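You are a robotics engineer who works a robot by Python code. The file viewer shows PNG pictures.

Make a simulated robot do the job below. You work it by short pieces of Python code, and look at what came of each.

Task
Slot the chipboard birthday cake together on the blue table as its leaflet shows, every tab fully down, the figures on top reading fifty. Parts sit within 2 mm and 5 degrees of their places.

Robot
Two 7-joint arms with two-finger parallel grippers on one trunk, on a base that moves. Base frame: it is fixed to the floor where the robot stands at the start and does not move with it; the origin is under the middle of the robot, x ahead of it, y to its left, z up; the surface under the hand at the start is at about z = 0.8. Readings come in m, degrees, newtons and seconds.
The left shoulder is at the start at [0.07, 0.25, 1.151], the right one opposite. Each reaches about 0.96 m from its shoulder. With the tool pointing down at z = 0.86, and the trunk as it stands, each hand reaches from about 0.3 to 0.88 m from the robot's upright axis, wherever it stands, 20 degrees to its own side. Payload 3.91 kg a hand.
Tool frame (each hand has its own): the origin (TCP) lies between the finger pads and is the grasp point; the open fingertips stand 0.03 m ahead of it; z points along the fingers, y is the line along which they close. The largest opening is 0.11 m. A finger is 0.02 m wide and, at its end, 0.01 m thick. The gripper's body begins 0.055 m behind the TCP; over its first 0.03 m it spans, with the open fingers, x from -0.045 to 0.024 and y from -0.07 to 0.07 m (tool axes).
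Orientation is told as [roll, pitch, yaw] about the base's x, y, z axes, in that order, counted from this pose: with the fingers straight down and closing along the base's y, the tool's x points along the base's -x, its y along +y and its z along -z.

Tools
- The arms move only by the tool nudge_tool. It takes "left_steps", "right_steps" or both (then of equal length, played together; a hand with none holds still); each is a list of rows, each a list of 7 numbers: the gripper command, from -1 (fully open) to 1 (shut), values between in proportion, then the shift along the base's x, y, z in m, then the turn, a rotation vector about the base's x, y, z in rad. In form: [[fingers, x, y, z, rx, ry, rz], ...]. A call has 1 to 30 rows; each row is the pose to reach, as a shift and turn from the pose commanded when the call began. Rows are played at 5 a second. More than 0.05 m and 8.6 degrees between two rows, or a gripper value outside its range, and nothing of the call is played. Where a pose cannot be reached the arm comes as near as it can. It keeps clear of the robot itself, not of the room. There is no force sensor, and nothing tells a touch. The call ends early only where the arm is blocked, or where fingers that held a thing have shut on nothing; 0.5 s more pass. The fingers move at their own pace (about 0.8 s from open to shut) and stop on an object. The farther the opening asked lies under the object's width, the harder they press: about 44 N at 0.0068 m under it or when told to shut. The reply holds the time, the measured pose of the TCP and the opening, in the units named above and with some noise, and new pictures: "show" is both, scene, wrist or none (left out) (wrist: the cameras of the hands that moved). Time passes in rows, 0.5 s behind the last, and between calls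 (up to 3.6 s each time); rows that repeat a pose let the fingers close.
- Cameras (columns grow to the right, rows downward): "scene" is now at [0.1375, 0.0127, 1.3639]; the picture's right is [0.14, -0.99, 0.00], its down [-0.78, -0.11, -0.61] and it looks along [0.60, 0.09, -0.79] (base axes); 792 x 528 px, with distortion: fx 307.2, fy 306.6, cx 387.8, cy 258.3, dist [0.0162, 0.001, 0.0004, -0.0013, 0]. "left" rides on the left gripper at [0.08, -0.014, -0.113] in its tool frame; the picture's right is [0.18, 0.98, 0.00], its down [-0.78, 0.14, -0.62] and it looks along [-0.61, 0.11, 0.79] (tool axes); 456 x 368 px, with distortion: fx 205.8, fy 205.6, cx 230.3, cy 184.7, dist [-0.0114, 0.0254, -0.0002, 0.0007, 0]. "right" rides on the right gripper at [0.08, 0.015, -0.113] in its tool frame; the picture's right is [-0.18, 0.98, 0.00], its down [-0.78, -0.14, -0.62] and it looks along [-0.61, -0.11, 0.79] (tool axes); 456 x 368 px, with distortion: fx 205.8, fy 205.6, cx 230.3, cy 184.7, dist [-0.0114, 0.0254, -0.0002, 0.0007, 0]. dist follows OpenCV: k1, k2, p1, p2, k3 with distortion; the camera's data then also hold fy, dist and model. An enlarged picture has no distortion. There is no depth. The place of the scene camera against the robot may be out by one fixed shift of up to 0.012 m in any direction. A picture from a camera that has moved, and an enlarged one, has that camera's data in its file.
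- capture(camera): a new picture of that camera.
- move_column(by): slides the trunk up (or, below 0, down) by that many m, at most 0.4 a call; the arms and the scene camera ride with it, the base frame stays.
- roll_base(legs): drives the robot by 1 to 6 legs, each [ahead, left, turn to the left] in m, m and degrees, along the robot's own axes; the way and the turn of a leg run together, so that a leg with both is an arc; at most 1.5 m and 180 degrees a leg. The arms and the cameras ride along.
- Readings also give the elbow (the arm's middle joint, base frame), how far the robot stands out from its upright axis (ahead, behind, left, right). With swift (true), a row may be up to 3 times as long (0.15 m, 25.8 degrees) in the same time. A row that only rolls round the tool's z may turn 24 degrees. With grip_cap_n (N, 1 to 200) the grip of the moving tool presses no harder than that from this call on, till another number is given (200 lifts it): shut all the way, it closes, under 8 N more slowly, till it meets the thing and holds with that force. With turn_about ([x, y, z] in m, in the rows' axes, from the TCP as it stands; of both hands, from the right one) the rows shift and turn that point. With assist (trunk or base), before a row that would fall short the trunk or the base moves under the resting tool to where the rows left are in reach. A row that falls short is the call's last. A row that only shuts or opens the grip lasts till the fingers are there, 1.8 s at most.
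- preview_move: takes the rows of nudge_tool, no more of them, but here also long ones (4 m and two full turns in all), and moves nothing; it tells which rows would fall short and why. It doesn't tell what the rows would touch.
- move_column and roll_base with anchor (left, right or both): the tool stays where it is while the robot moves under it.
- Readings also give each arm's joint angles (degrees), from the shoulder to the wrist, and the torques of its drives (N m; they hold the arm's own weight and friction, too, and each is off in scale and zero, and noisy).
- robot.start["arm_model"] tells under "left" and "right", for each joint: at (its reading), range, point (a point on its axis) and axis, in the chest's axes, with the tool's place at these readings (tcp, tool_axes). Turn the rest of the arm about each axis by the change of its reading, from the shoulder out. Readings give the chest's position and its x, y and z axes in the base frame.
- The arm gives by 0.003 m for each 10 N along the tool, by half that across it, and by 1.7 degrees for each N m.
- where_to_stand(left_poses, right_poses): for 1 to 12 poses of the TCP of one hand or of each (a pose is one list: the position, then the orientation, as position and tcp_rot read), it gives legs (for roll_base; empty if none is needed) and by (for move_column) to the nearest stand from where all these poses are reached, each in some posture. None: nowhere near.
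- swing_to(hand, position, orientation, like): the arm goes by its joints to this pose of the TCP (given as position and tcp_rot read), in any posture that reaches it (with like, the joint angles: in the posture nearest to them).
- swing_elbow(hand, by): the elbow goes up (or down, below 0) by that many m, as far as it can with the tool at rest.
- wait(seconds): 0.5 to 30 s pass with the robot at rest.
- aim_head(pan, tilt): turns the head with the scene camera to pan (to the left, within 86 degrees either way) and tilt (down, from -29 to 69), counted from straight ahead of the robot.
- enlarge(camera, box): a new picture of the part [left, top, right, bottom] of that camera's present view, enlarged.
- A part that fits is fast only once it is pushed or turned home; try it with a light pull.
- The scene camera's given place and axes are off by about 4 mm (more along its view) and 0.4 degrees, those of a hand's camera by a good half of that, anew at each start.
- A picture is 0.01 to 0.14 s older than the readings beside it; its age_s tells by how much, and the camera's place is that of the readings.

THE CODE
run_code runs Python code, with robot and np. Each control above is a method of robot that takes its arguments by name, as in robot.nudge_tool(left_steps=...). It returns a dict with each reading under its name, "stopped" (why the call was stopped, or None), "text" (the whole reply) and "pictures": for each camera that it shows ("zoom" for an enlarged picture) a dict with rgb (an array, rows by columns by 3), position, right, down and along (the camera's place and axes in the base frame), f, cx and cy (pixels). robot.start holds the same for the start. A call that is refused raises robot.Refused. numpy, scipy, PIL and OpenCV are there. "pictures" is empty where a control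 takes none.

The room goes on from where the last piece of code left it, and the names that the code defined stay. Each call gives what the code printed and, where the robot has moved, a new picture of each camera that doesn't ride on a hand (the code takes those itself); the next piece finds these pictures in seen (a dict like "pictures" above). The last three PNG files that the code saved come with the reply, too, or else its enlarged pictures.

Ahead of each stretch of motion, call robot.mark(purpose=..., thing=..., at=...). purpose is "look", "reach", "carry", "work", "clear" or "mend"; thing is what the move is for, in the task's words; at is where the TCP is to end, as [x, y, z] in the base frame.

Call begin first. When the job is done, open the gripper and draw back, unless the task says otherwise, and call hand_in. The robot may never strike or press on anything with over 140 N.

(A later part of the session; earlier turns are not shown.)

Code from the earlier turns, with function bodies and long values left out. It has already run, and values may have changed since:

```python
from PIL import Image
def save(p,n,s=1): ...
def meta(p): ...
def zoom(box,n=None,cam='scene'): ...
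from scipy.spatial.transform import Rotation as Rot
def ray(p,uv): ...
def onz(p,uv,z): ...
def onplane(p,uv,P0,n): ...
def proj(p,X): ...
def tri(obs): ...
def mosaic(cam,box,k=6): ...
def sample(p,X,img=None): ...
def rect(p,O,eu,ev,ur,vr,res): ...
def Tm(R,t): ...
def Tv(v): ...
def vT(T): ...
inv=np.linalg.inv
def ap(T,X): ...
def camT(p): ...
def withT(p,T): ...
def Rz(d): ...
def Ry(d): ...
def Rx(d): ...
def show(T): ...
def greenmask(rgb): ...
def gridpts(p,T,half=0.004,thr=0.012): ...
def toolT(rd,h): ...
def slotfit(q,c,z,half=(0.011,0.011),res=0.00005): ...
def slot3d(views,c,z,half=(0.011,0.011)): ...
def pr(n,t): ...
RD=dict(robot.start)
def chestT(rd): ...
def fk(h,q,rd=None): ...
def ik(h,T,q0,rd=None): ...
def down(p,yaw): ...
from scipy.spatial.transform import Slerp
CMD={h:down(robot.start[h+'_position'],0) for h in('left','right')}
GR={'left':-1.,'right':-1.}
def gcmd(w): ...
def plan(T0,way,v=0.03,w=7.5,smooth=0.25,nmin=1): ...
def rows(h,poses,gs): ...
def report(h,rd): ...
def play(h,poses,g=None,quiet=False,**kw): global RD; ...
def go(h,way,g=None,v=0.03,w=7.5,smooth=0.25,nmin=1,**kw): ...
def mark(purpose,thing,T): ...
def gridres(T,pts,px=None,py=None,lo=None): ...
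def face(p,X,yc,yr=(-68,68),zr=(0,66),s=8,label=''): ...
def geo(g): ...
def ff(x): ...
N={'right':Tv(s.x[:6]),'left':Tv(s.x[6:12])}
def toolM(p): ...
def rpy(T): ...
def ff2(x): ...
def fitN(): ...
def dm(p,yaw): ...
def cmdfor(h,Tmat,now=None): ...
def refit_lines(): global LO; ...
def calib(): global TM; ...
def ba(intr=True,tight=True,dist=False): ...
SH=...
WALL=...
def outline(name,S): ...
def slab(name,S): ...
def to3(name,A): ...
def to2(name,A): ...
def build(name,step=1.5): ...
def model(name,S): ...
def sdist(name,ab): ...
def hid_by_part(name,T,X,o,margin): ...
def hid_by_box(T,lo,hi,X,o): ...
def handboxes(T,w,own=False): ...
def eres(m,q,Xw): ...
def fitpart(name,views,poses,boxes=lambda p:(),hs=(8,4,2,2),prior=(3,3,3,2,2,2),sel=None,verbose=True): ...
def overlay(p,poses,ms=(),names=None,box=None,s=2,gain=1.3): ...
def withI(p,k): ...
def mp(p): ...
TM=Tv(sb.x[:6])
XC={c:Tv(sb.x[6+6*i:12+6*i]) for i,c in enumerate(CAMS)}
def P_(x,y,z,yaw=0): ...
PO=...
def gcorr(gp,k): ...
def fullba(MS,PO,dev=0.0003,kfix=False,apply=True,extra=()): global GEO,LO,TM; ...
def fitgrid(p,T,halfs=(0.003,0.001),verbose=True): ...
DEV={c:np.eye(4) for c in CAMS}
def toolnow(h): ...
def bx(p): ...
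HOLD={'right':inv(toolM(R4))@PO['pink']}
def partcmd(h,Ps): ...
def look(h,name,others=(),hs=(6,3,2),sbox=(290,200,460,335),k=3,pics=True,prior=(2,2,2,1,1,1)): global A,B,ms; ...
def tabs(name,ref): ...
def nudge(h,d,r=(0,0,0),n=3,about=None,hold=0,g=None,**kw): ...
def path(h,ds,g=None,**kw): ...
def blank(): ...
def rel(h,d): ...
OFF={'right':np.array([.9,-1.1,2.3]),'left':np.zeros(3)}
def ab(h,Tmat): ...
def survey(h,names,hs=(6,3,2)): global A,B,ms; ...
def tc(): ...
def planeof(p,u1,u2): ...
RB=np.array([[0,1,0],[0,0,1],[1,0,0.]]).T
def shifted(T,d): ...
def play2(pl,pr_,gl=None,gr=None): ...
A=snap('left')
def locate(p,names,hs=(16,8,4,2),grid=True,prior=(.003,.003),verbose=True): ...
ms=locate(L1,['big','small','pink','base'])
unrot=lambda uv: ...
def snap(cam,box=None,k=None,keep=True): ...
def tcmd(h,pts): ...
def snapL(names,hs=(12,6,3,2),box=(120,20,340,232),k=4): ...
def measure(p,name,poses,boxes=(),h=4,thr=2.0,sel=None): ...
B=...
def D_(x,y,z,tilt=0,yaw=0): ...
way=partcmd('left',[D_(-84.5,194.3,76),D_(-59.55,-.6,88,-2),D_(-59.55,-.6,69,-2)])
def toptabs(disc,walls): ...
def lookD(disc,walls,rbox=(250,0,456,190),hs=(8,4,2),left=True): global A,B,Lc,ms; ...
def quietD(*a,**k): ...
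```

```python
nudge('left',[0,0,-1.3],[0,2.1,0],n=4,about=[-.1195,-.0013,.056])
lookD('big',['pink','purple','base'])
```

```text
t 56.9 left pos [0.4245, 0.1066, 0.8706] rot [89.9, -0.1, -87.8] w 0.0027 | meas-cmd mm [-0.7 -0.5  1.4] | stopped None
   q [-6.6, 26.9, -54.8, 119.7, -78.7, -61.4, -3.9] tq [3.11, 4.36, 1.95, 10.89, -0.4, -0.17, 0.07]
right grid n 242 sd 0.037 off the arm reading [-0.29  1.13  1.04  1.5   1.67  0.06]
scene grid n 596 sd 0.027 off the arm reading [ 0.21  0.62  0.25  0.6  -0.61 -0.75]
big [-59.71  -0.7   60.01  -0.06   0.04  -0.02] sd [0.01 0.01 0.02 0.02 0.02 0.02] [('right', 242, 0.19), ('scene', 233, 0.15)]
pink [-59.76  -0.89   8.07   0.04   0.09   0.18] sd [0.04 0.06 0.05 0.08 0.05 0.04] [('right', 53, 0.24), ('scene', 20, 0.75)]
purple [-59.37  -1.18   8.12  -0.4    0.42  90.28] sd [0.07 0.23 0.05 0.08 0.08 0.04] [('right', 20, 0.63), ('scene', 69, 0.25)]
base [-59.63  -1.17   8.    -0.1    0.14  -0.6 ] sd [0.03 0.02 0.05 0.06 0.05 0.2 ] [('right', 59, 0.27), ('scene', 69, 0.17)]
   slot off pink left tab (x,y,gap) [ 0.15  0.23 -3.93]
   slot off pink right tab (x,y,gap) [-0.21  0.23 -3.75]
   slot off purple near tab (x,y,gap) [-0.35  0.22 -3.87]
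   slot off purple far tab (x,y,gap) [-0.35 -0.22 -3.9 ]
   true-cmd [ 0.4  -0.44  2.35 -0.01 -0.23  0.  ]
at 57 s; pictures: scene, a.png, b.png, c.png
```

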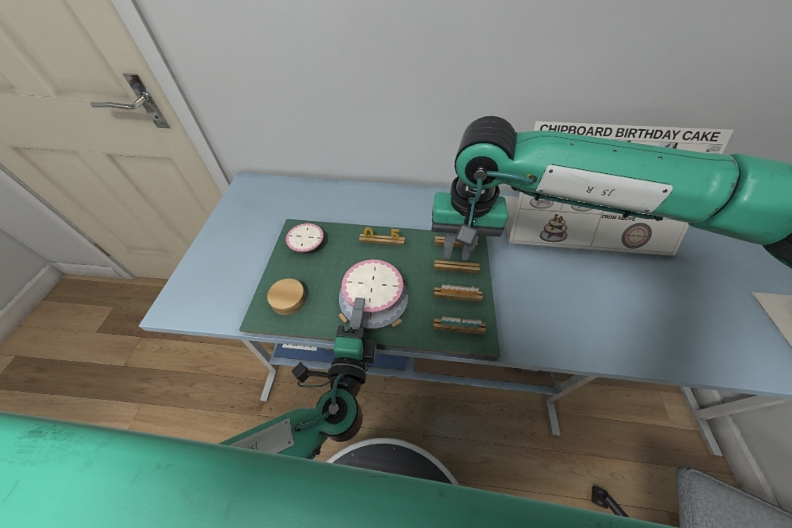

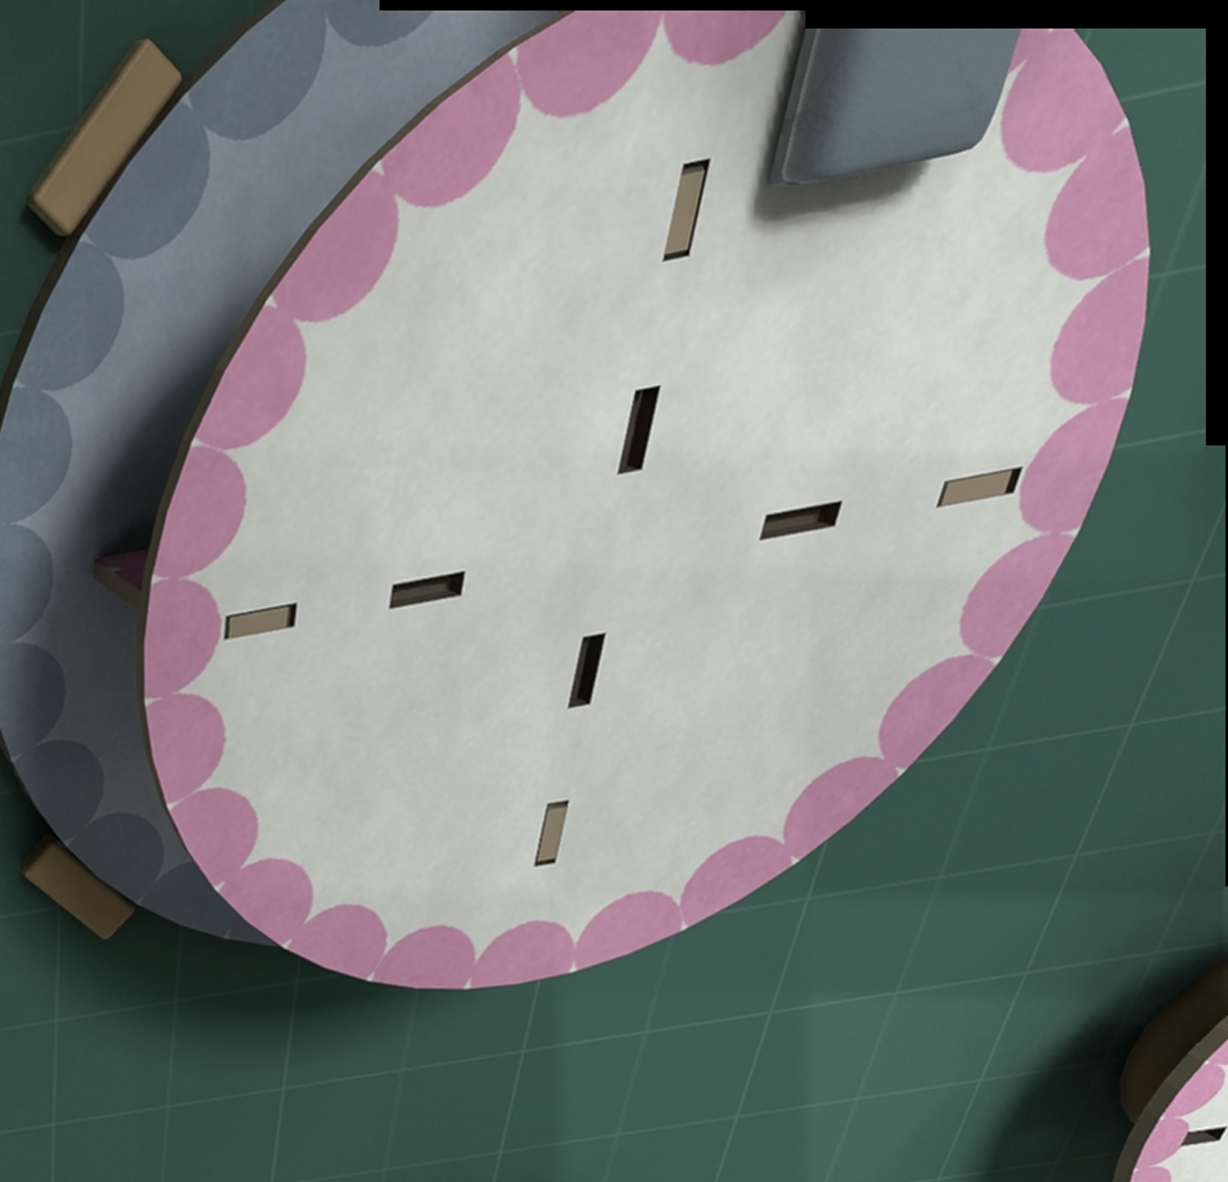

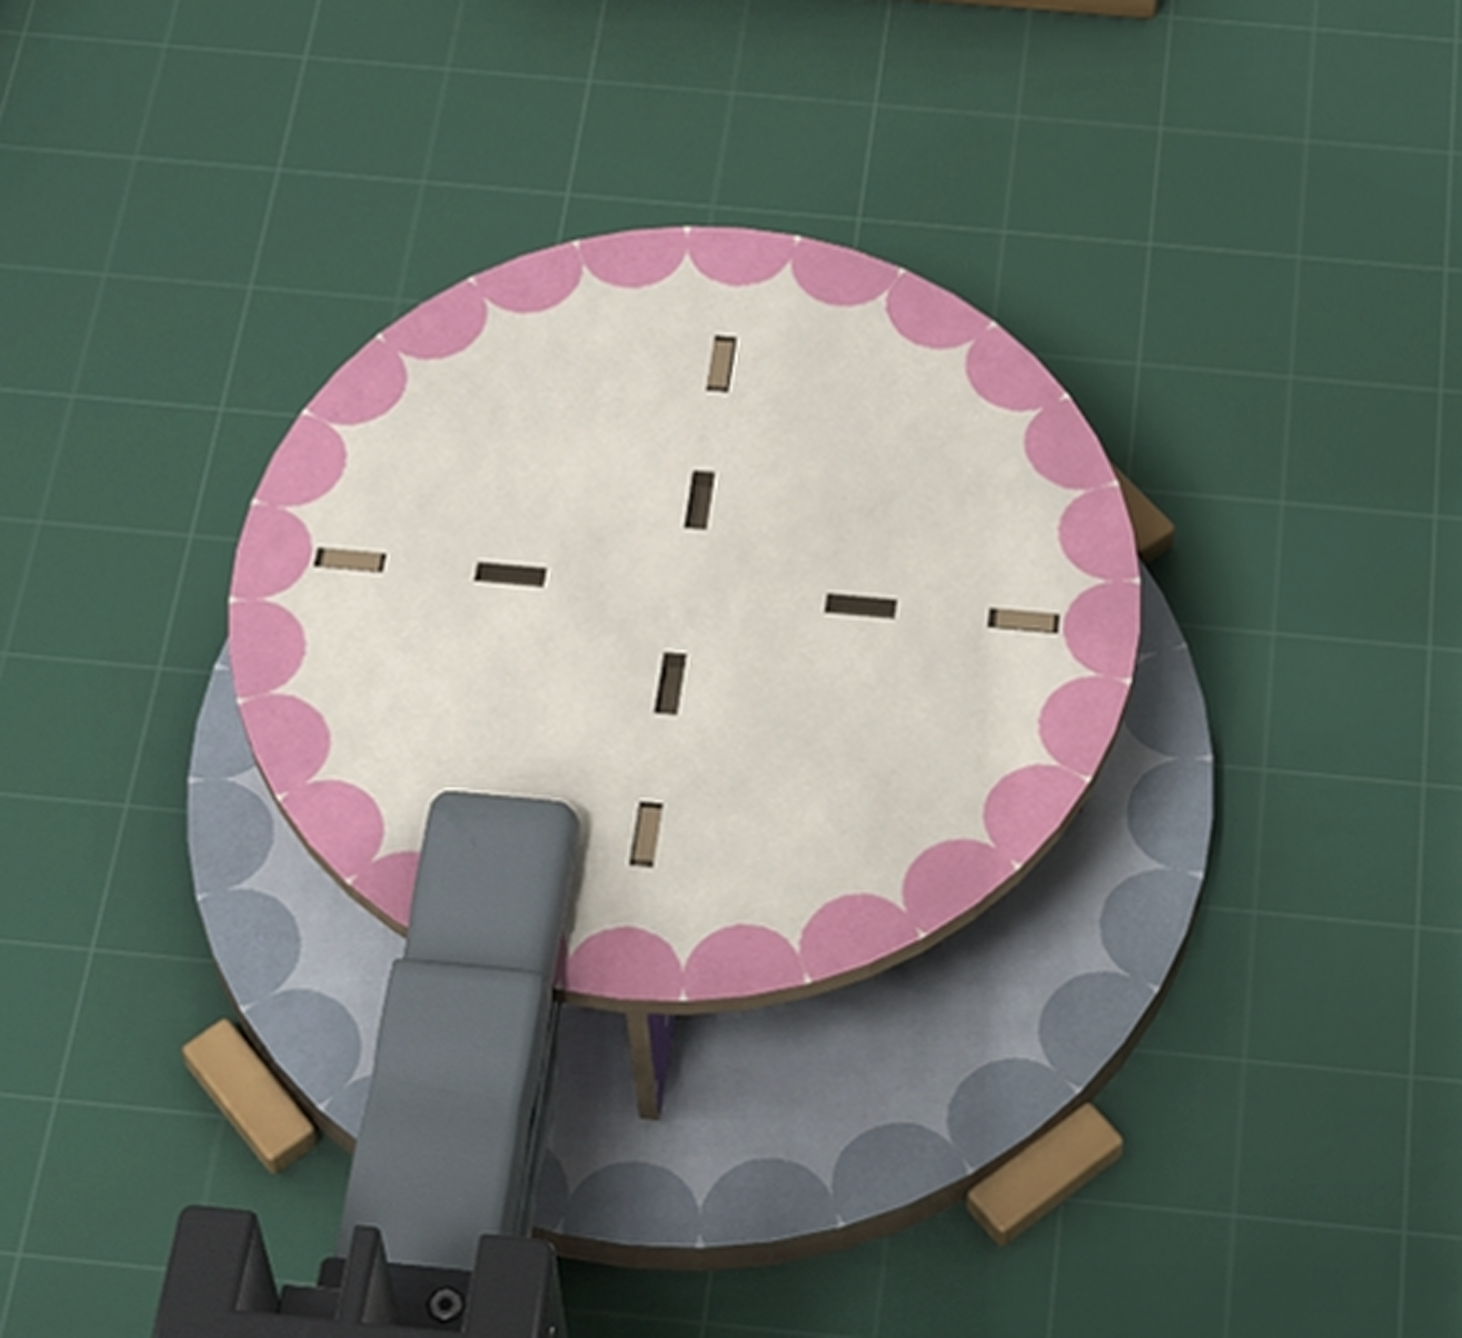

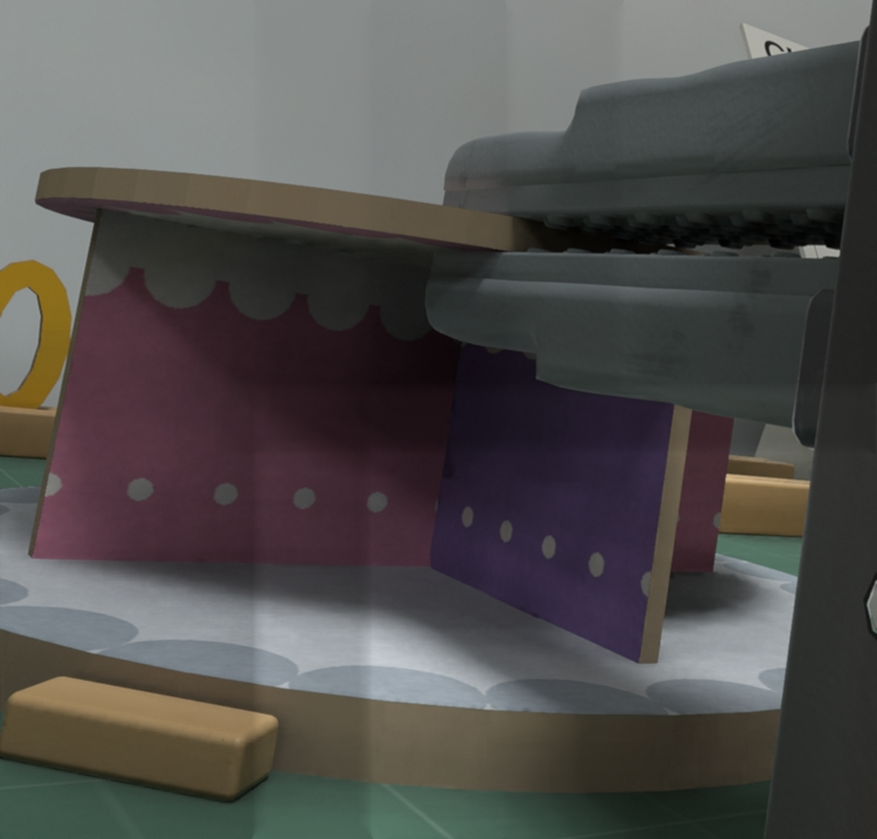

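```python
PO['base']=P_(-59.6,-1.17,8,-.14);PO['pink']=P_(-59.7,-.9,8.04,.03);PO['purple']=P_(-59.6,-1.1,8.06,90.03)
OFF['left']=np.array([.8,-.7,1.5])
for yaw in(0,-90):
    Tend=dm([80.25,194.43,110],yaw)
    Rm=Slerp([0,1],Rot.from_matrix([RB,Tend[:3,:3]]))
    way=[ab('left',T) for T in(Tm(RB,[-.175,.019,.058]),Tm(RB,[-.175,.08,.11]),Tm(Rm(.85).as_matrix(),[.03,.18,.15]),Tend,dm([80.25,194.43,56],yaw),dm([80.25,194.43,140],yaw),dm([-59,0,150],yaw),dm([-59,0,124],yaw))]
    print(yaw,robot.preview_move(left_steps=rows('left',way[:6],[0]*6))['text'])
    q=np.array(RD['left_joint angles'])
    for i,T in enumerate(plan(CMD['left'],way)):
        q,e=ik('left',T,q)
        if i%3==2: print(q.round(0),round(e,1),fk('left',q)[1][[3]].round(2).tolist())
```

```text
0 every row is in reach
[-11.  30. -56. 124. -82. -64.  -4.] 0.0 [[0.01, 0.44, 0.88]]
[-12.  36. -50. 134. -70. -66.  -7.] 0.0 [[0.01, 0.47, 0.9]]
[ -7.  27. -41. 137. -48. -79. -14.] 0.0 [[0.04, 0.42, 0.87]]
[  2.  17. -30. 134. -30. -95. -19.] 0.0 [[0.1, 0.35, 0.85]]
[  13.    7.  -17.  126.  -19. -110.  -20.] 0.0 [[0.18, 0.29, 0.85]]
[  25.  -16.    8.  114.  -34. -115.  -37.] 0.0 [[0.25, 0.14, 0.89]]
[  41.  -23.   31.   94.  -42. -115.  -34.] 0.0 [[0.33, 0.11, 0.96]]
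[  41.  -22.   34.   88.  -40. -112.  -31.] 0.0 [[0.33, 0.11, 0.96]]
[  42.  -23.   29.   93.  -41. -115.  -30.] 15.9 [[0.33, 0.1, 0.97]]
[  27.  -23.   11.  103.  -32. -115.  -17.] 45.5 [[0.26, 0.1, 0.91]]
[  16.  -23.   -4.  112.  -27. -115.   -4.] 64.5 [[0.19, 0.09, 0.88]]
[  12.  -23.   -9.  112.  -25. -115.    1.] 55.6 [[0.16, 0.09, 0.87]]
-90 every row is in reach
[-11.  30. -56. 125. -82. -64.  -4.] 0.0 [[0.01, 0.44, 0.88]]
[-10.  39. -50. 136. -64. -65. -12.] 0.0 [[0.03, 0.49, 0.91]]
[  5.  42. -42. 140. -18. -78. -29.] 0.0 [[0.11, 0.51, 0.93]]
[ 20.  42. -33. 132.  20. -92. -40.] 0.0 [[0.19, 0.51, 0.95]]
[  35.   37.  -30.  113.   43. -107.  -49.] 0.0 [[0.27, 0.48, 0.97]]
[  42.   32.  -33.   90.   48. -110.  -58.] 0.0 [[0.31, 0.45, 0.98]]
[  43.   32.  -33.   90.   48. -111.  -58.] 0.0 [[0.32, 0.45, 0.99]]
[  45.   32.  -37.   98.   53. -115.  -48.] 0.0 [[0.33, 0.45, 1.0]]
[  47.   30.  -46.  107.   58. -115.  -33.] 0.0 [[0.34, 0.44, 1.0]]
[  49.   25.  -54.  112.   59. -115.  -20.] 0.0 [[0.36, 0.41, 1.0]]
at 57 s; pictures: scene
```

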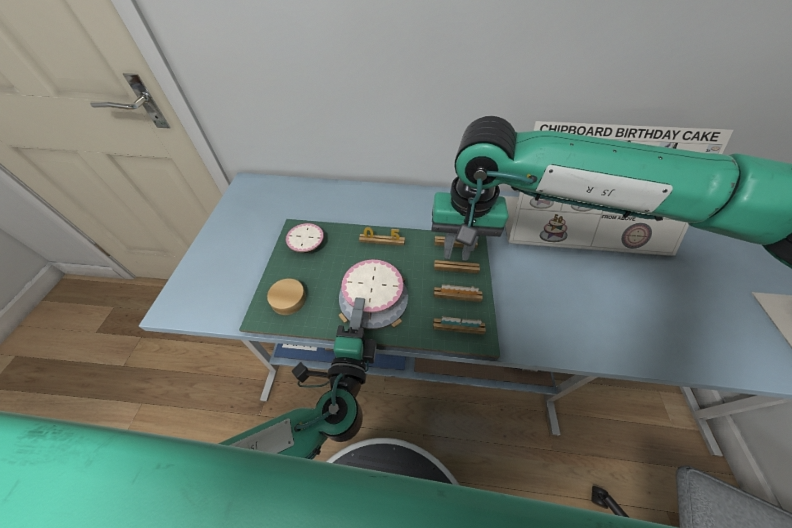

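```python
way=tcmd('left',[[-180,19,59],[-184,32,100]])
mark('clear','large disc',way[-1])
ps=[rel('left',(0,0,.8))]+plan(rel('left',(0,0,.8)),way,v=.022,smooth=.15)
play('left',ps,[gcmd(.02)]*len(ps))
Tg=ab('right',dm([-114.73,-195.62,50],-90));mark('reach','teal wall',Tg)
go('right',[ab('right',dm([-114.73,-195.62,95],-90)),Tg],v=[.03,.015],w=8)
survey('right',['teal']);fitpart('big',[B],PO,bx,hs=(3,2),prior=(1,1,.03,.05,.05,.5));save(A,'a.png')
```

```text
t 59.0 left pos [0.3711, 0.1192, 0.9109] rot [89.9, -0.1, -87.9] w 0.0199 | meas-cmd mm [-1.1  1.  -0.1] | stopped None
   q [-12.2, 30.3, -56.7, 129.8, -80.9, -64.7, -8.4] tq [1.11, 3.74, 1.52, 12.07, -0.65, 0.1, -0.02]
t 63.3 right pos [0.4487, -0.1078, 0.8623] rot [-0.2, 0.0, -87.7] w 0.0223 | meas-cmd mm [-1.  -1.5  1.4] | stopped None
   q [69.0, 35.9, -94.8, 116.5, -113.0, 82.7, -9.5] tq [18.91, 1.51, 7.98, 3.35, -0.12, 0.04, 0.04]
right grid n 109 sd 0.022 off the arm reading [ 0.55 -2.35 -0.5   1.74 -0.43 -1.49]
scene grid n 524 sd 0.027 off the arm reading [ 0.34  0.67  0.18  0.61 -0.64 -0.74]
teal [-114.8  -195.55    3.83    0.13   -0.01   -0.01] sd [0.04 0.1  0.09 0.18 0.07 0.02] [('right', 156, 0.2), ('scene', 60, 0.11)]
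tool [-115.17 -197.53   50.37   -0.14   -0.    -89.91] true-cmd [ 0.56 -2.61  2.87 -0.14 -0.    0.09]
big [-59.74  -1.13  60.     0.     0.08  -0.03] sd [0.02 0.01 0.03 0.03 0.02 0.03] [('scene', 257, 0.14)]
at 63 s; pictures: scene, a.png
```

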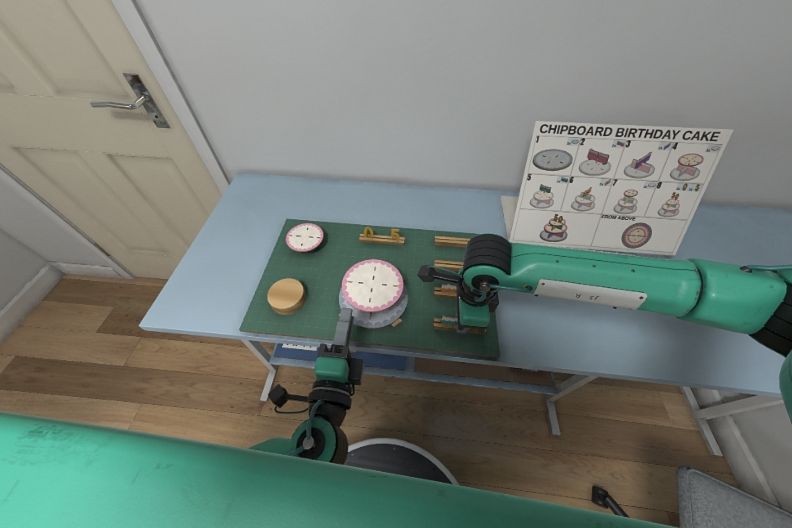

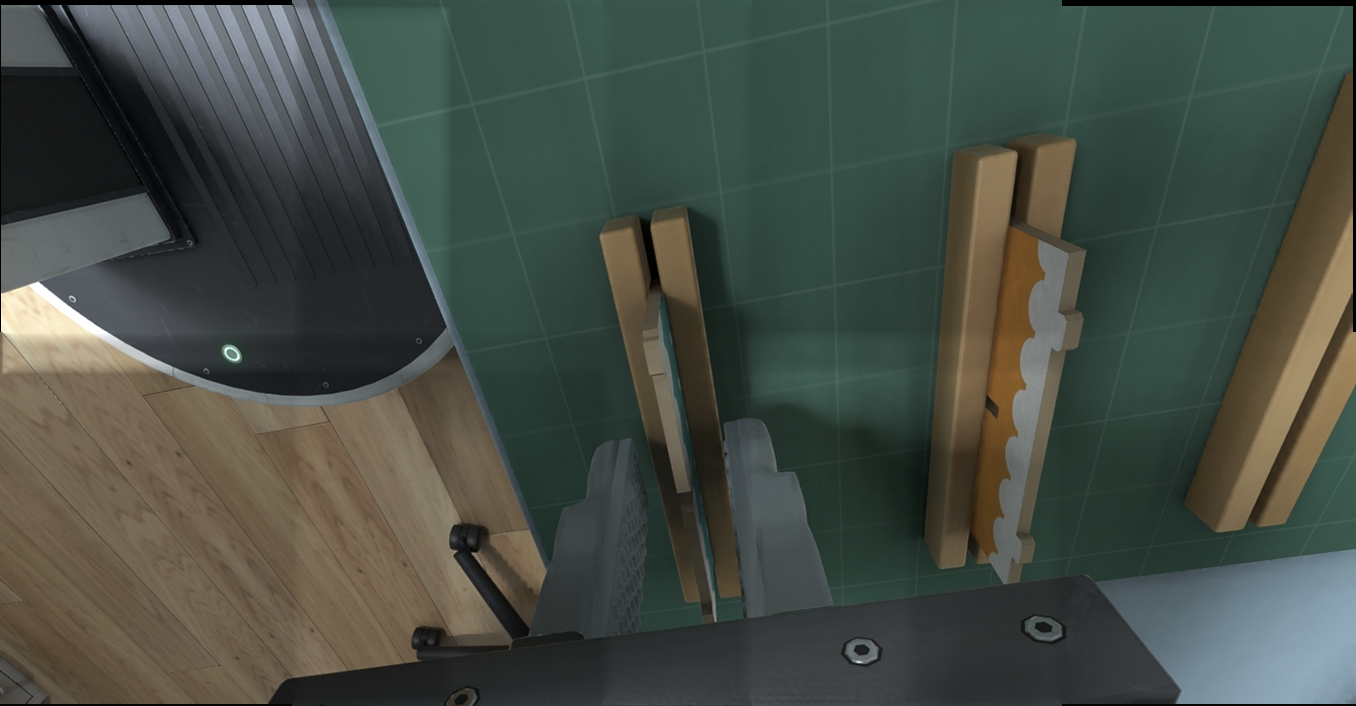

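```python
SH['b2']=3.8
play('right',[CMD['right']],[1])
survey('right',['teal'],hs=(4,2));HOLD['right']=inv(toolM(A))@PO['teal'];print(show(HOLD['right']))
OFF['right']=np.array([.8,-.9,2.5])
def abspart(h,Ps): return [ab(h,P@inv(HOLD[h])) for P in Ps]
def keepR(h,way,yaws=None):
    return [Tm(Rz(0 if yaws is None else yaws[i])@CMD[h][:3,:3],T[:3,3]) for i,T in enumerate(way)]
bx0,by0=PO['big'][:2,3]*1000
way=keepR('right',partcmd('right',[P_(-114.8,-195.6,55)])+abspart('right',[P_(-98,-140,84),P_(bx0,by0,90),P_(bx0,by0,68)]))
mark('carry','teal wall',abspart('right',[P_(bx0,by0,60)])[0])
go('right',way,v=[.022,.03,.03,.012],smooth=.2)
look('right','teal',['big'],hs=(5,3,2),prior=(.5,.5,.5,.4,.4,.4));tabs('teal','big');tc()
```

```text
t 64.2 right pos [0.4486, -0.1081, 0.8619] rot [-0.2, -0.1, -87.7] w 0.0022 | meas-cmd mm [-1.1 -1.8  1. ] | stopped None
   q [69.0, 35.8, -94.8, 116.4, -113.0, 82.7, -9.5] tq [19.58, 2.35, 8.41, 3.86, 0.07, -0.03, -0.02]
right grid n 120 sd 0.023 off the arm reading [ 0.71 -0.21 -0.68  0.58  0.63 -0.18]
scene grid n 524 sd 0.026 off the arm reading [ 0.33  0.62  0.25  0.57 -0.72 -0.88]
teal [-114.92 -194.98    4.09   -0.21    0.09   -0.02] sd [0.08 0.12 0.11 0.22 0.1  0.06] [('right', 75, 0.26), ('scene', 60, 0.07)]
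tool [-114.77 -196.87   49.87   -0.15   -0.03  -89.94] true-cmd [ 0.96 -1.95  2.37 -0.15 -0.03  0.06]
[  1.92  -0.03  45.78 127.06 127.24   0.13]
t 67.3 right pos [0.4967, 0.0879, 0.9244] rot [-0.3, -0.1, -87.7] w 0.0022 | meas-cmd mm [-0.7 -0.4 -0.2] | stopped None
   q [74.9, 7.3, -89.8, 94.0, -105.0, 89.4, -5.5] tq [23.5, -0.67, 9.3, 2.27, -0.11, 0.0, 0.03]
right grid n 178 sd 0.031 off the arm reading [ 0.46 -1.01 -0.51 -2.17 -0.64 -0.29]
scene grid n 557 sd 0.027 off the arm reading [ 0.36  0.67  0.3   0.58 -0.74 -0.88]
teal [-59.28  -1.59  67.69  -0.28   0.3    0.1 ] sd [0.05 0.13 0.43 0.17 0.04 0.07] [('right', 114, 0.11), ('scene', 0, 0)]
   slip in hand [-0.06 -0.12  0.04 -0.03  0.13  0.1 ] tool [-59.    -3.33 113.43  -0.24  -0.06 -89.92]
big [-59.74  -1.17  59.91  -0.01   0.11  -0.03] sd [0.01 0.01 0.02 0.04 0.03 0.02] [('right', 183, 0.21), ('scene', 141, 0.18)]
   tab tips off their slots (x,y,height) [[0.37, -0.44, 3.85], [0.49, -0.44, 4.1]]
   true-cmd [ 1.46 -1.04  2.16 -0.24 -0.06  0.08]
at 67 s; pictures: scene, a.png, b.png
```

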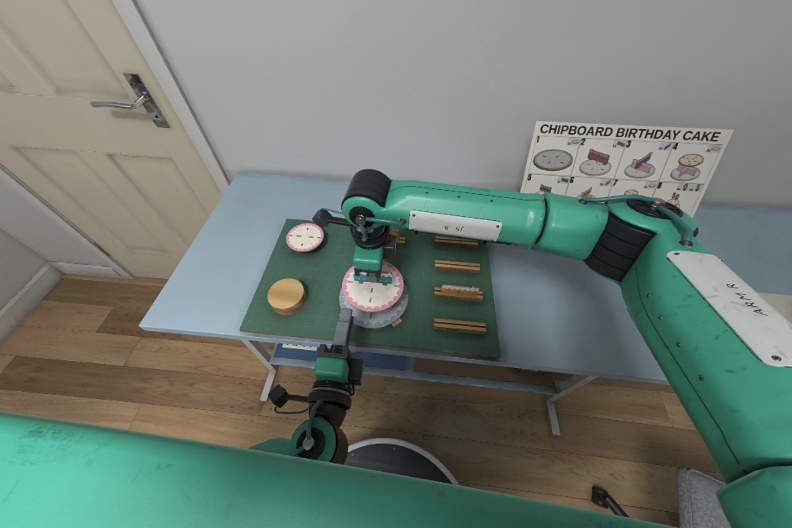

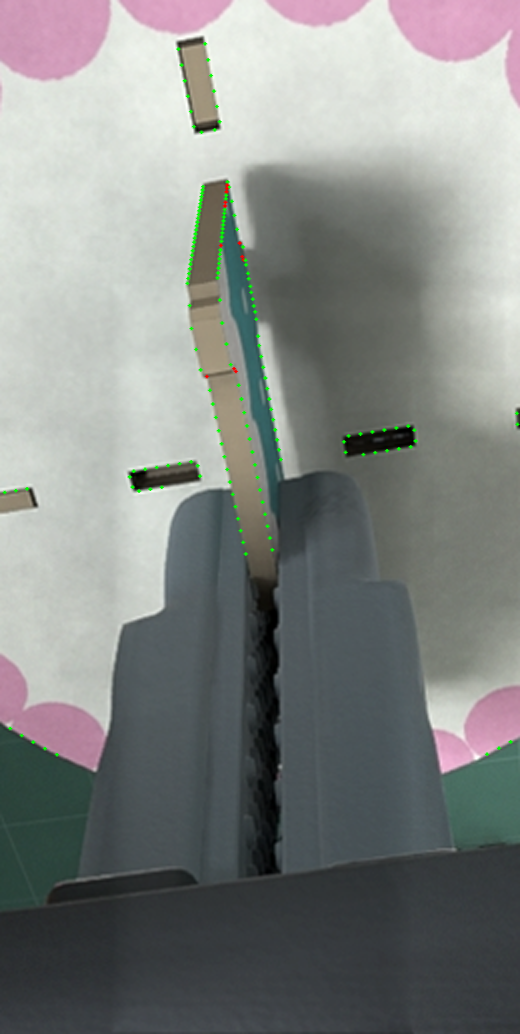

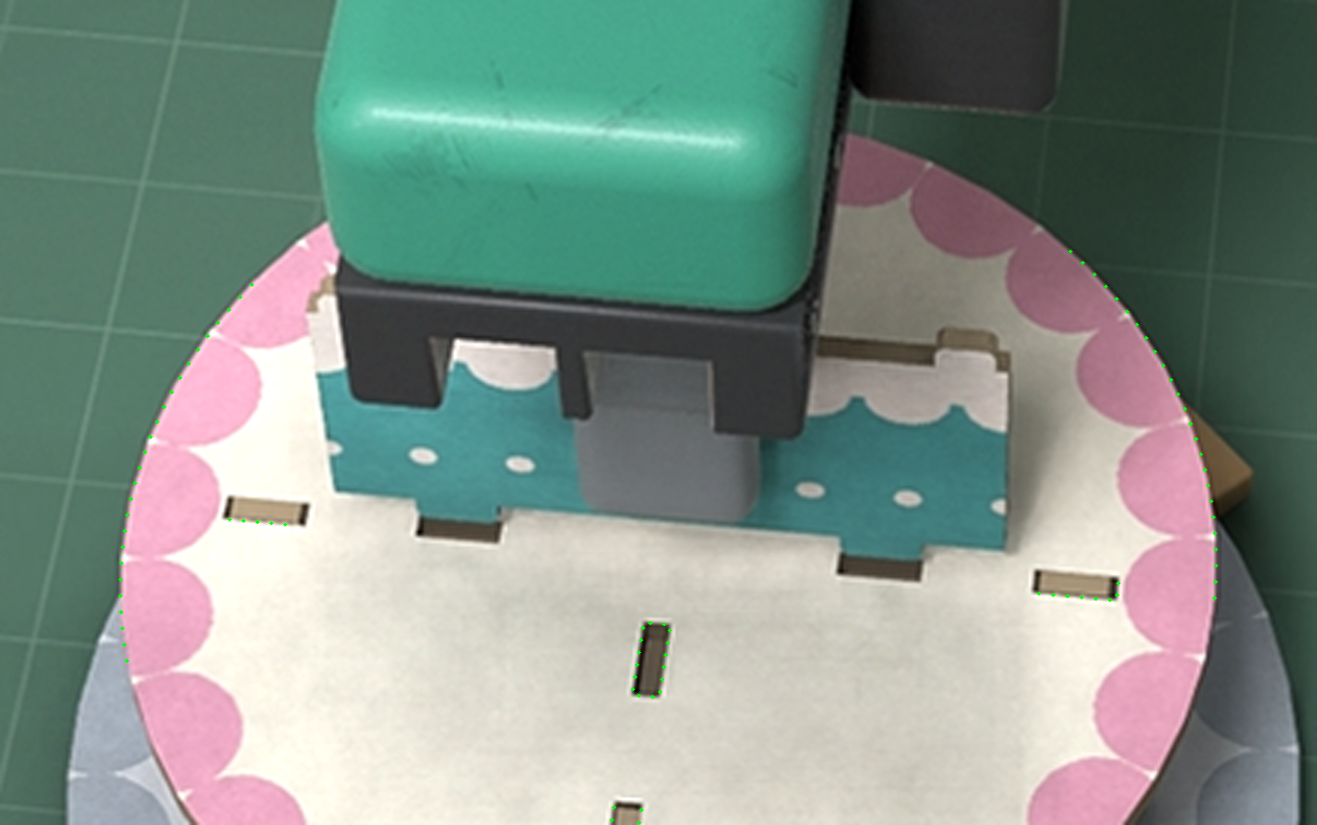

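```python
def handboxes(T,w,own=False):
    B=[(T,[-.0255,-.058,-.2],[.0255,.058,-.054]),(T,[-.028,-.064,-.2],[.028,.064,-.074]),(T,[-.047,-.03,-.2],[-.02,.03,-.06])]
    for s in(1,-1):
        for th,z1 in((.0115,.0312),(.018,.006)):
            y=sorted([s*(w/2-.0015),s*(w/2+th)]);B.append((T,[-.0115,y[0],-.075],[.0115,y[1],z1]))
    if not own: B.append((T,[.02,-.04,-.17],[.125,.04,-.095]))
    return B
_outline=outline
def outline(name,S):
    if name in('teal','orange'): S=dict(S);S['dz']=S['dz2']
    return _outline(name,S)
for d in(7.9,8.5,10):
    SH['dz2']=d;P=dict(PO);ms=fitpart('teal',[A,B],P,bx,hs=(4,2,2),prior=(1,1,1,.5,.5,.5))
SH['dz2']=7.9
ms=fitpart('teal',[A,B],PO,bx,hs=(4,2,2),prior=(1,1,1,.5,.5,.5));HOLD['right']=inv(toolM(A))@PO['teal'];tabs('teal','big')
Image.fromarray(overlay(B,PO,ms,s=4)).save('a.png')
```

```text
teal [-59.3   -1.48  67.57  -0.18   0.29   0.03] sd [0.02 0.03 0.04 0.07 0.03 0.04] [('right', 114, 0.14), ('scene', 107, 0.11)]
teal [-59.3   -1.48  67.58  -0.17   0.28   0.03] sd [0.02 0.03 0.04 0.07 0.03 0.04] [('right', 114, 0.14), ('scene', 114, 0.12)]
teal [-59.3   -1.48  67.55  -0.19   0.29   0.03] sd [0.02 0.03 0.04 0.07 0.03 0.04] [('right', 114, 0.15), ('scene', 115, 0.13)]
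teal [-59.3   -1.48  67.57  -0.18   0.29   0.03] sd [0.02 0.03 0.04 0.07 0.03 0.04] [('right', 114, 0.14), ('scene', 107, 0.11)]
   tab tips off their slots (x,y,height) [[0.38, -0.32, 3.78], [0.44, -0.32, 3.93]]
at 67 s; pictures: a.png
```

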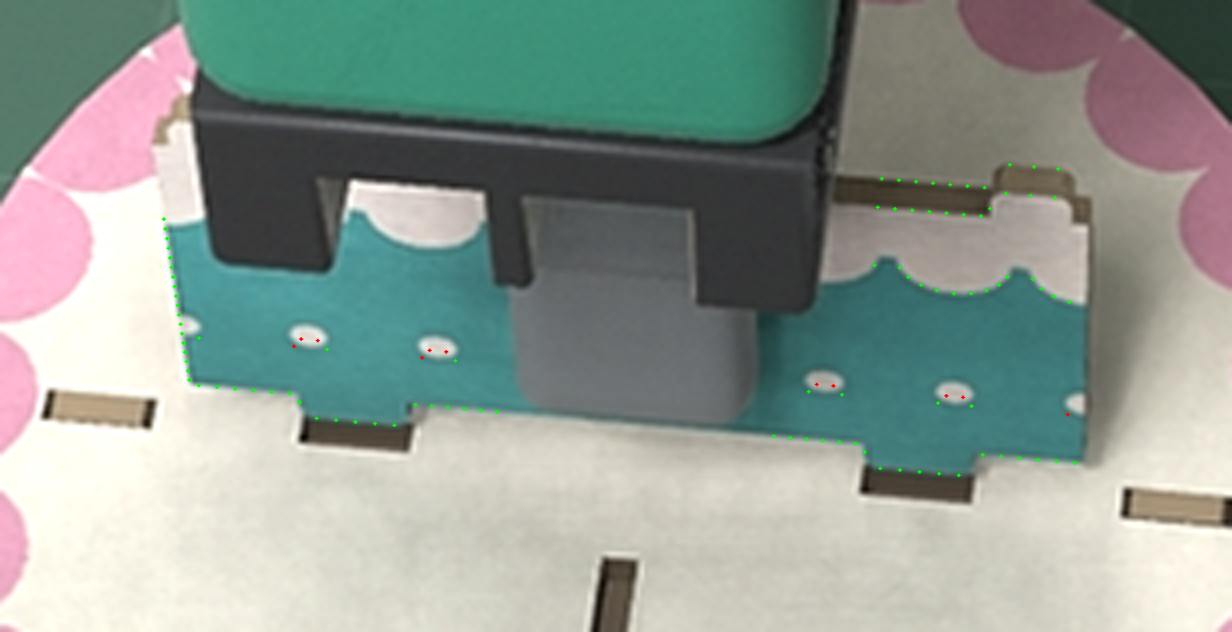

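```python
SH['dz2']=10.
mark('work','teal wall',abspart('right',[P_(bx0,by0,60)])[0])
path('right',[(-.15,.2,-1.7),(-.25,.3,-3.6),(-.25,.3,-5.4)])
def lookT(name,ref,others=(),pics=0):
    look('right',name,[ref,*others],hs=(4,2,2),prior=(.5,.5,.5,.3,.3,.3),pics=pics);e=tabs(name,ref);tc()
    if not pics: blank()
    return e
lookT('teal','big')
```

```text
t 68.2 right pos [0.4968, 0.0896, 0.9207] rot [-0.1, -0.1, -87.8] w 0.0022 | meas-cmd mm [-0.3  1.   1.5] | stopped None
   q [74.5, 7.1, -90.2, 93.8, -105.5, 89.1, -5.4] tq [21.42, -1.58, 8.48, 2.3, -0.03, -0.34, 0.03]
right grid n 169 sd 0.033 off the arm reading [ 0.69 -1.51  0.42 -0.72  0.71  0.29]
scene grid n 543 sd 0.028 off the arm reading [ 0.32  0.58  0.27  0.62 -0.75 -0.88]
teal [-59.91  -0.49  62.81  -0.21   0.16  -0.  ] sd [0.03 0.03 0.04 0.07 0.03 0.04] [('right', 109, 0.18), ('scene', 96, 0.14)]
   slip in hand [ 0.01 -0.    0.03  0.02 -0.02  0.02] tool [-59.71  -2.3  108.64  -0.13  -0.12 -89.97]
big [-59.98  -0.73  59.92  -0.08   0.09  -0.  ] sd [0.01 0.01 0.02 0.04 0.02 0.03] [('right', 168, 0.2), ('scene', 150, 0.16)]
   tab tips off their slots (x,y,height) [[0.07, 0.23, -0.98], [0.07, 0.23, -0.85]]
   true-cmd [ 1.   -0.31  2.77 -0.13 -0.12  0.03]
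at 68 s; pictures: scene, a.png
```

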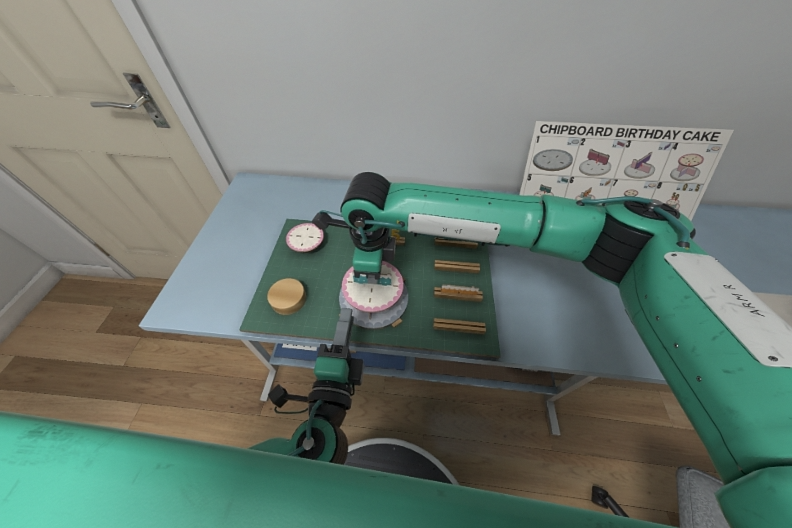

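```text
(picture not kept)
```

```python
path('right',[(.1,-.5,-.8),(.1,-.7,-2.6),(.1,-.7,-4.3)])
lookT('teal','big',pics=2)
```

```text
t 69.0 right pos [0.4965, 0.0888, 0.9184] rot [-0.1, 0.0, -87.7] w 0.0022 | meas-cmd mm [-0.7  0.9  3.5] | stopped None
   q [74.3, 7.2, -90.3, 93.7, -105.7, 88.7, -5.5] tq [19.46, -0.52, 6.34, 2.26, 0.3, 0.09, 0.09]
right grid n 165 sd 0.034 off the arm reading [ 1.47 -1.23 -1.54 -0.57 -0.82 -2.04]
scene grid n 539 sd 0.027 off the arm reading [ 0.44  0.67  0.37  0.58 -0.8  -0.81]
teal [-59.98  -0.68  60.11  -0.08   0.14   0.06] sd [0.03 0.03 0.04 0.07 0.03 0.04] [('right', 107, 0.19), ('scene', 91, 0.11)]
   slip in hand [-0.   -0.    0.05  0.01 -0.03 -0.01] tool [-59.77  -2.59 105.88  -0.14   0.01 -89.9 ]
big [-59.73  -0.69  59.86  -0.02   0.11   0.12] sd [0.01 0.01 0.02 0.04 0.02 0.03] [('right', 168, 0.24), ('scene', 138, 0.19)]
   tab tips off their slots (x,y,height) [[-0.23, 0.01, -3.58], [-0.29, 0.01, -3.53]]
   true-cmd [ 0.84  0.1   4.31 -0.14  0.01  0.1 ]
at 69 s; pictures: scene, a.png, b.png
```

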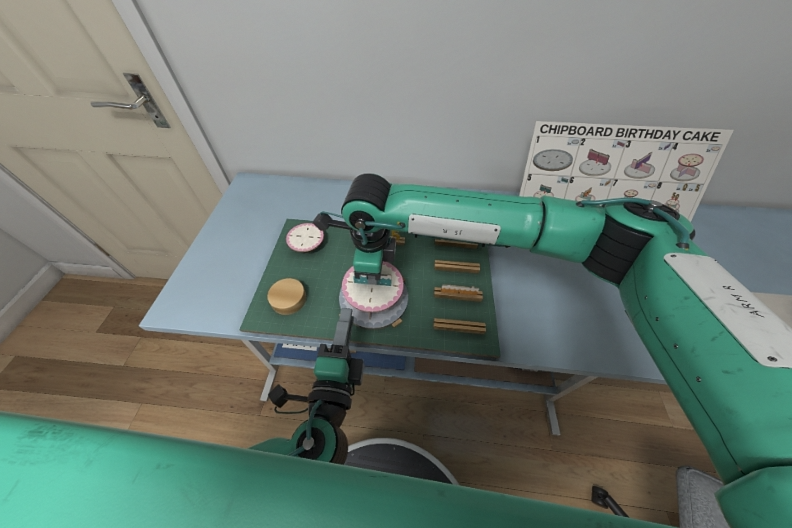

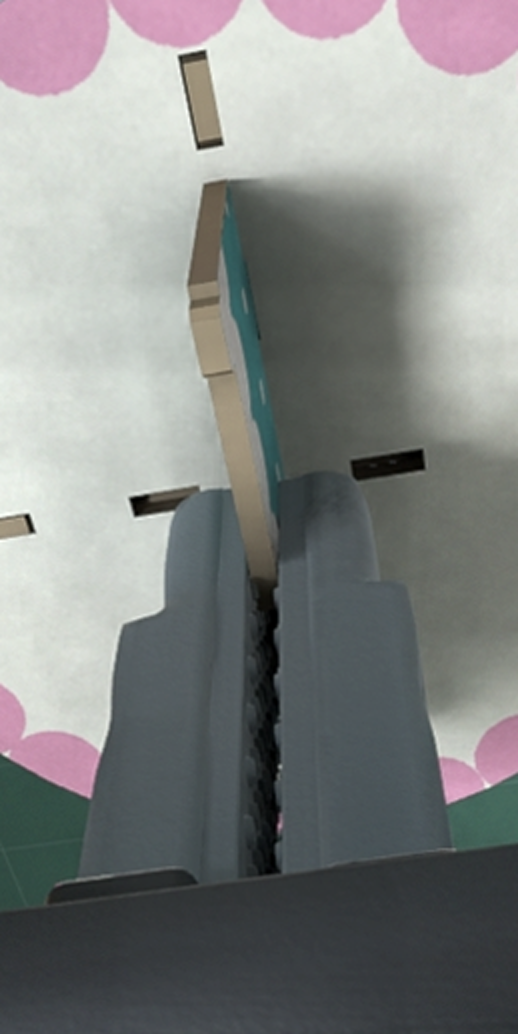

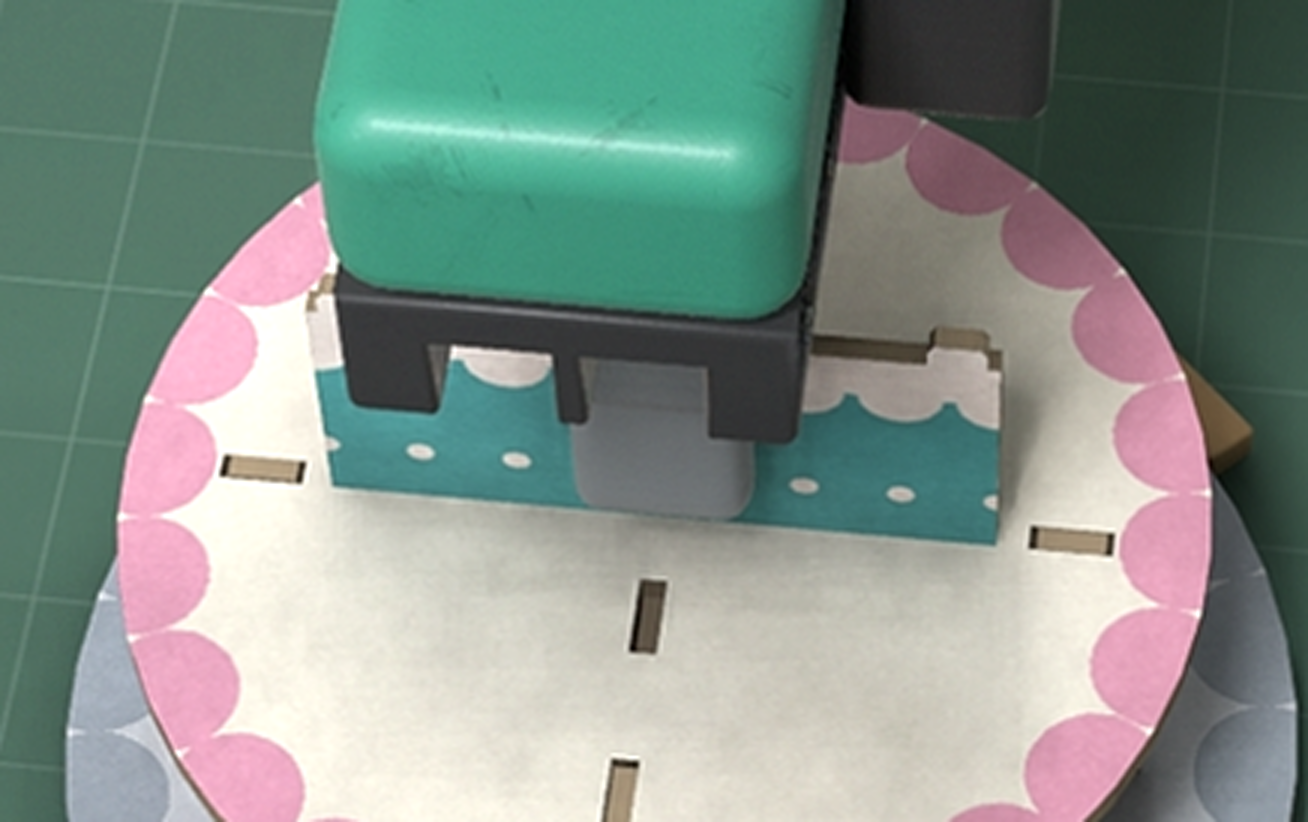

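```python
def release(h,thing,up=40,unload=1.0,w=.022):
    T0=rel(h,(0,0,unload));T1=rel(h,(0,0,up));mark('clear',thing,T1)
    ps=[T0,T0]+plan(T0,[T1],v=.03);return play(h,ps,[GR[h]]+[gcmd(w)]*(len(ps)-1))
release('right','teal wall')
Tg=ab('right',dm([-34.75,-210.8,50],-90));mark('reach','orange wall',Tg)
go('right',[ab('right',dm([-48,-100,152],-90)),ab('right',dm([-34.75,-210.8,115],-90)),Tg],v=[.035,.035,.016])
survey('right',['orange']);fitpart('big',[B],PO,bx,hs=(3,2),prior=(1,1,.03,.05,.05,.5));fitpart('teal',[B],PO,bx,hs=(6,3,2),prior=(.5,.5,.03,.05,2,.5));save(A,'a.png')
```

```text
t 70.8 right pos [0.4963, 0.0886, 0.955] rot [-0.1, 0.0, -87.7] w 0.0222 | meas-cmd mm [-1.   0.7  0.1] | stopped None
   q [77.1, 7.4, -88.0, 95.5, -102.8, 91.5, -4.5] tq [22.19, -1.11, 9.04, 1.68, -0.03, 0.02, 0.02]
t 73.6 right pos [0.5273, -0.1186, 0.8597] rot [-0.1, 0.0, -87.7] w 0.0222 | meas-cmd mm [-3.1 -0.5 -1.1] | stopped None
   q [70.4, 34.1, -92.3, 103.7, -109.1, 81.2, -20.9] tq [21.64, 2.42, 8.85, 2.54, -0.15, -0.08, -0.03]
right grid n 166 sd 0.031 off the arm reading [ 0.31 -1.2  -0.74  0.55  0.75 -1.4 ]
scene grid n 561 sd 0.024 off the arm reading [ 0.26  0.53  0.29  0.54 -0.71 -0.85]
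orange [ -34.78 -195.61    3.84   -0.      0.06   -0.01] sd [0.04 0.05 0.04 0.09 0.06 0.02] [('right', 171, 0.21), ('scene', 97, 0.06)]
tool [ -35.5  -210.44   49.35   -0.11    0.01  -89.92] true-cmd [ 0.05 -0.54  1.85 -0.11  0.01  0.08]
big [-59.84  -0.68  59.86   0.02   0.07   0.16] sd [0.02 0.02 0.03 0.03 0.02 0.04] [('scene', 201, 0.13)]
teal [-60.17  -0.68  60.11  -0.05  -0.01   0.08] sd [0.03 0.02 0.03 0.04 0.04 0.04] [('scene', 270, 0.1)]
at 74 s; pictures: scene, a.png
```

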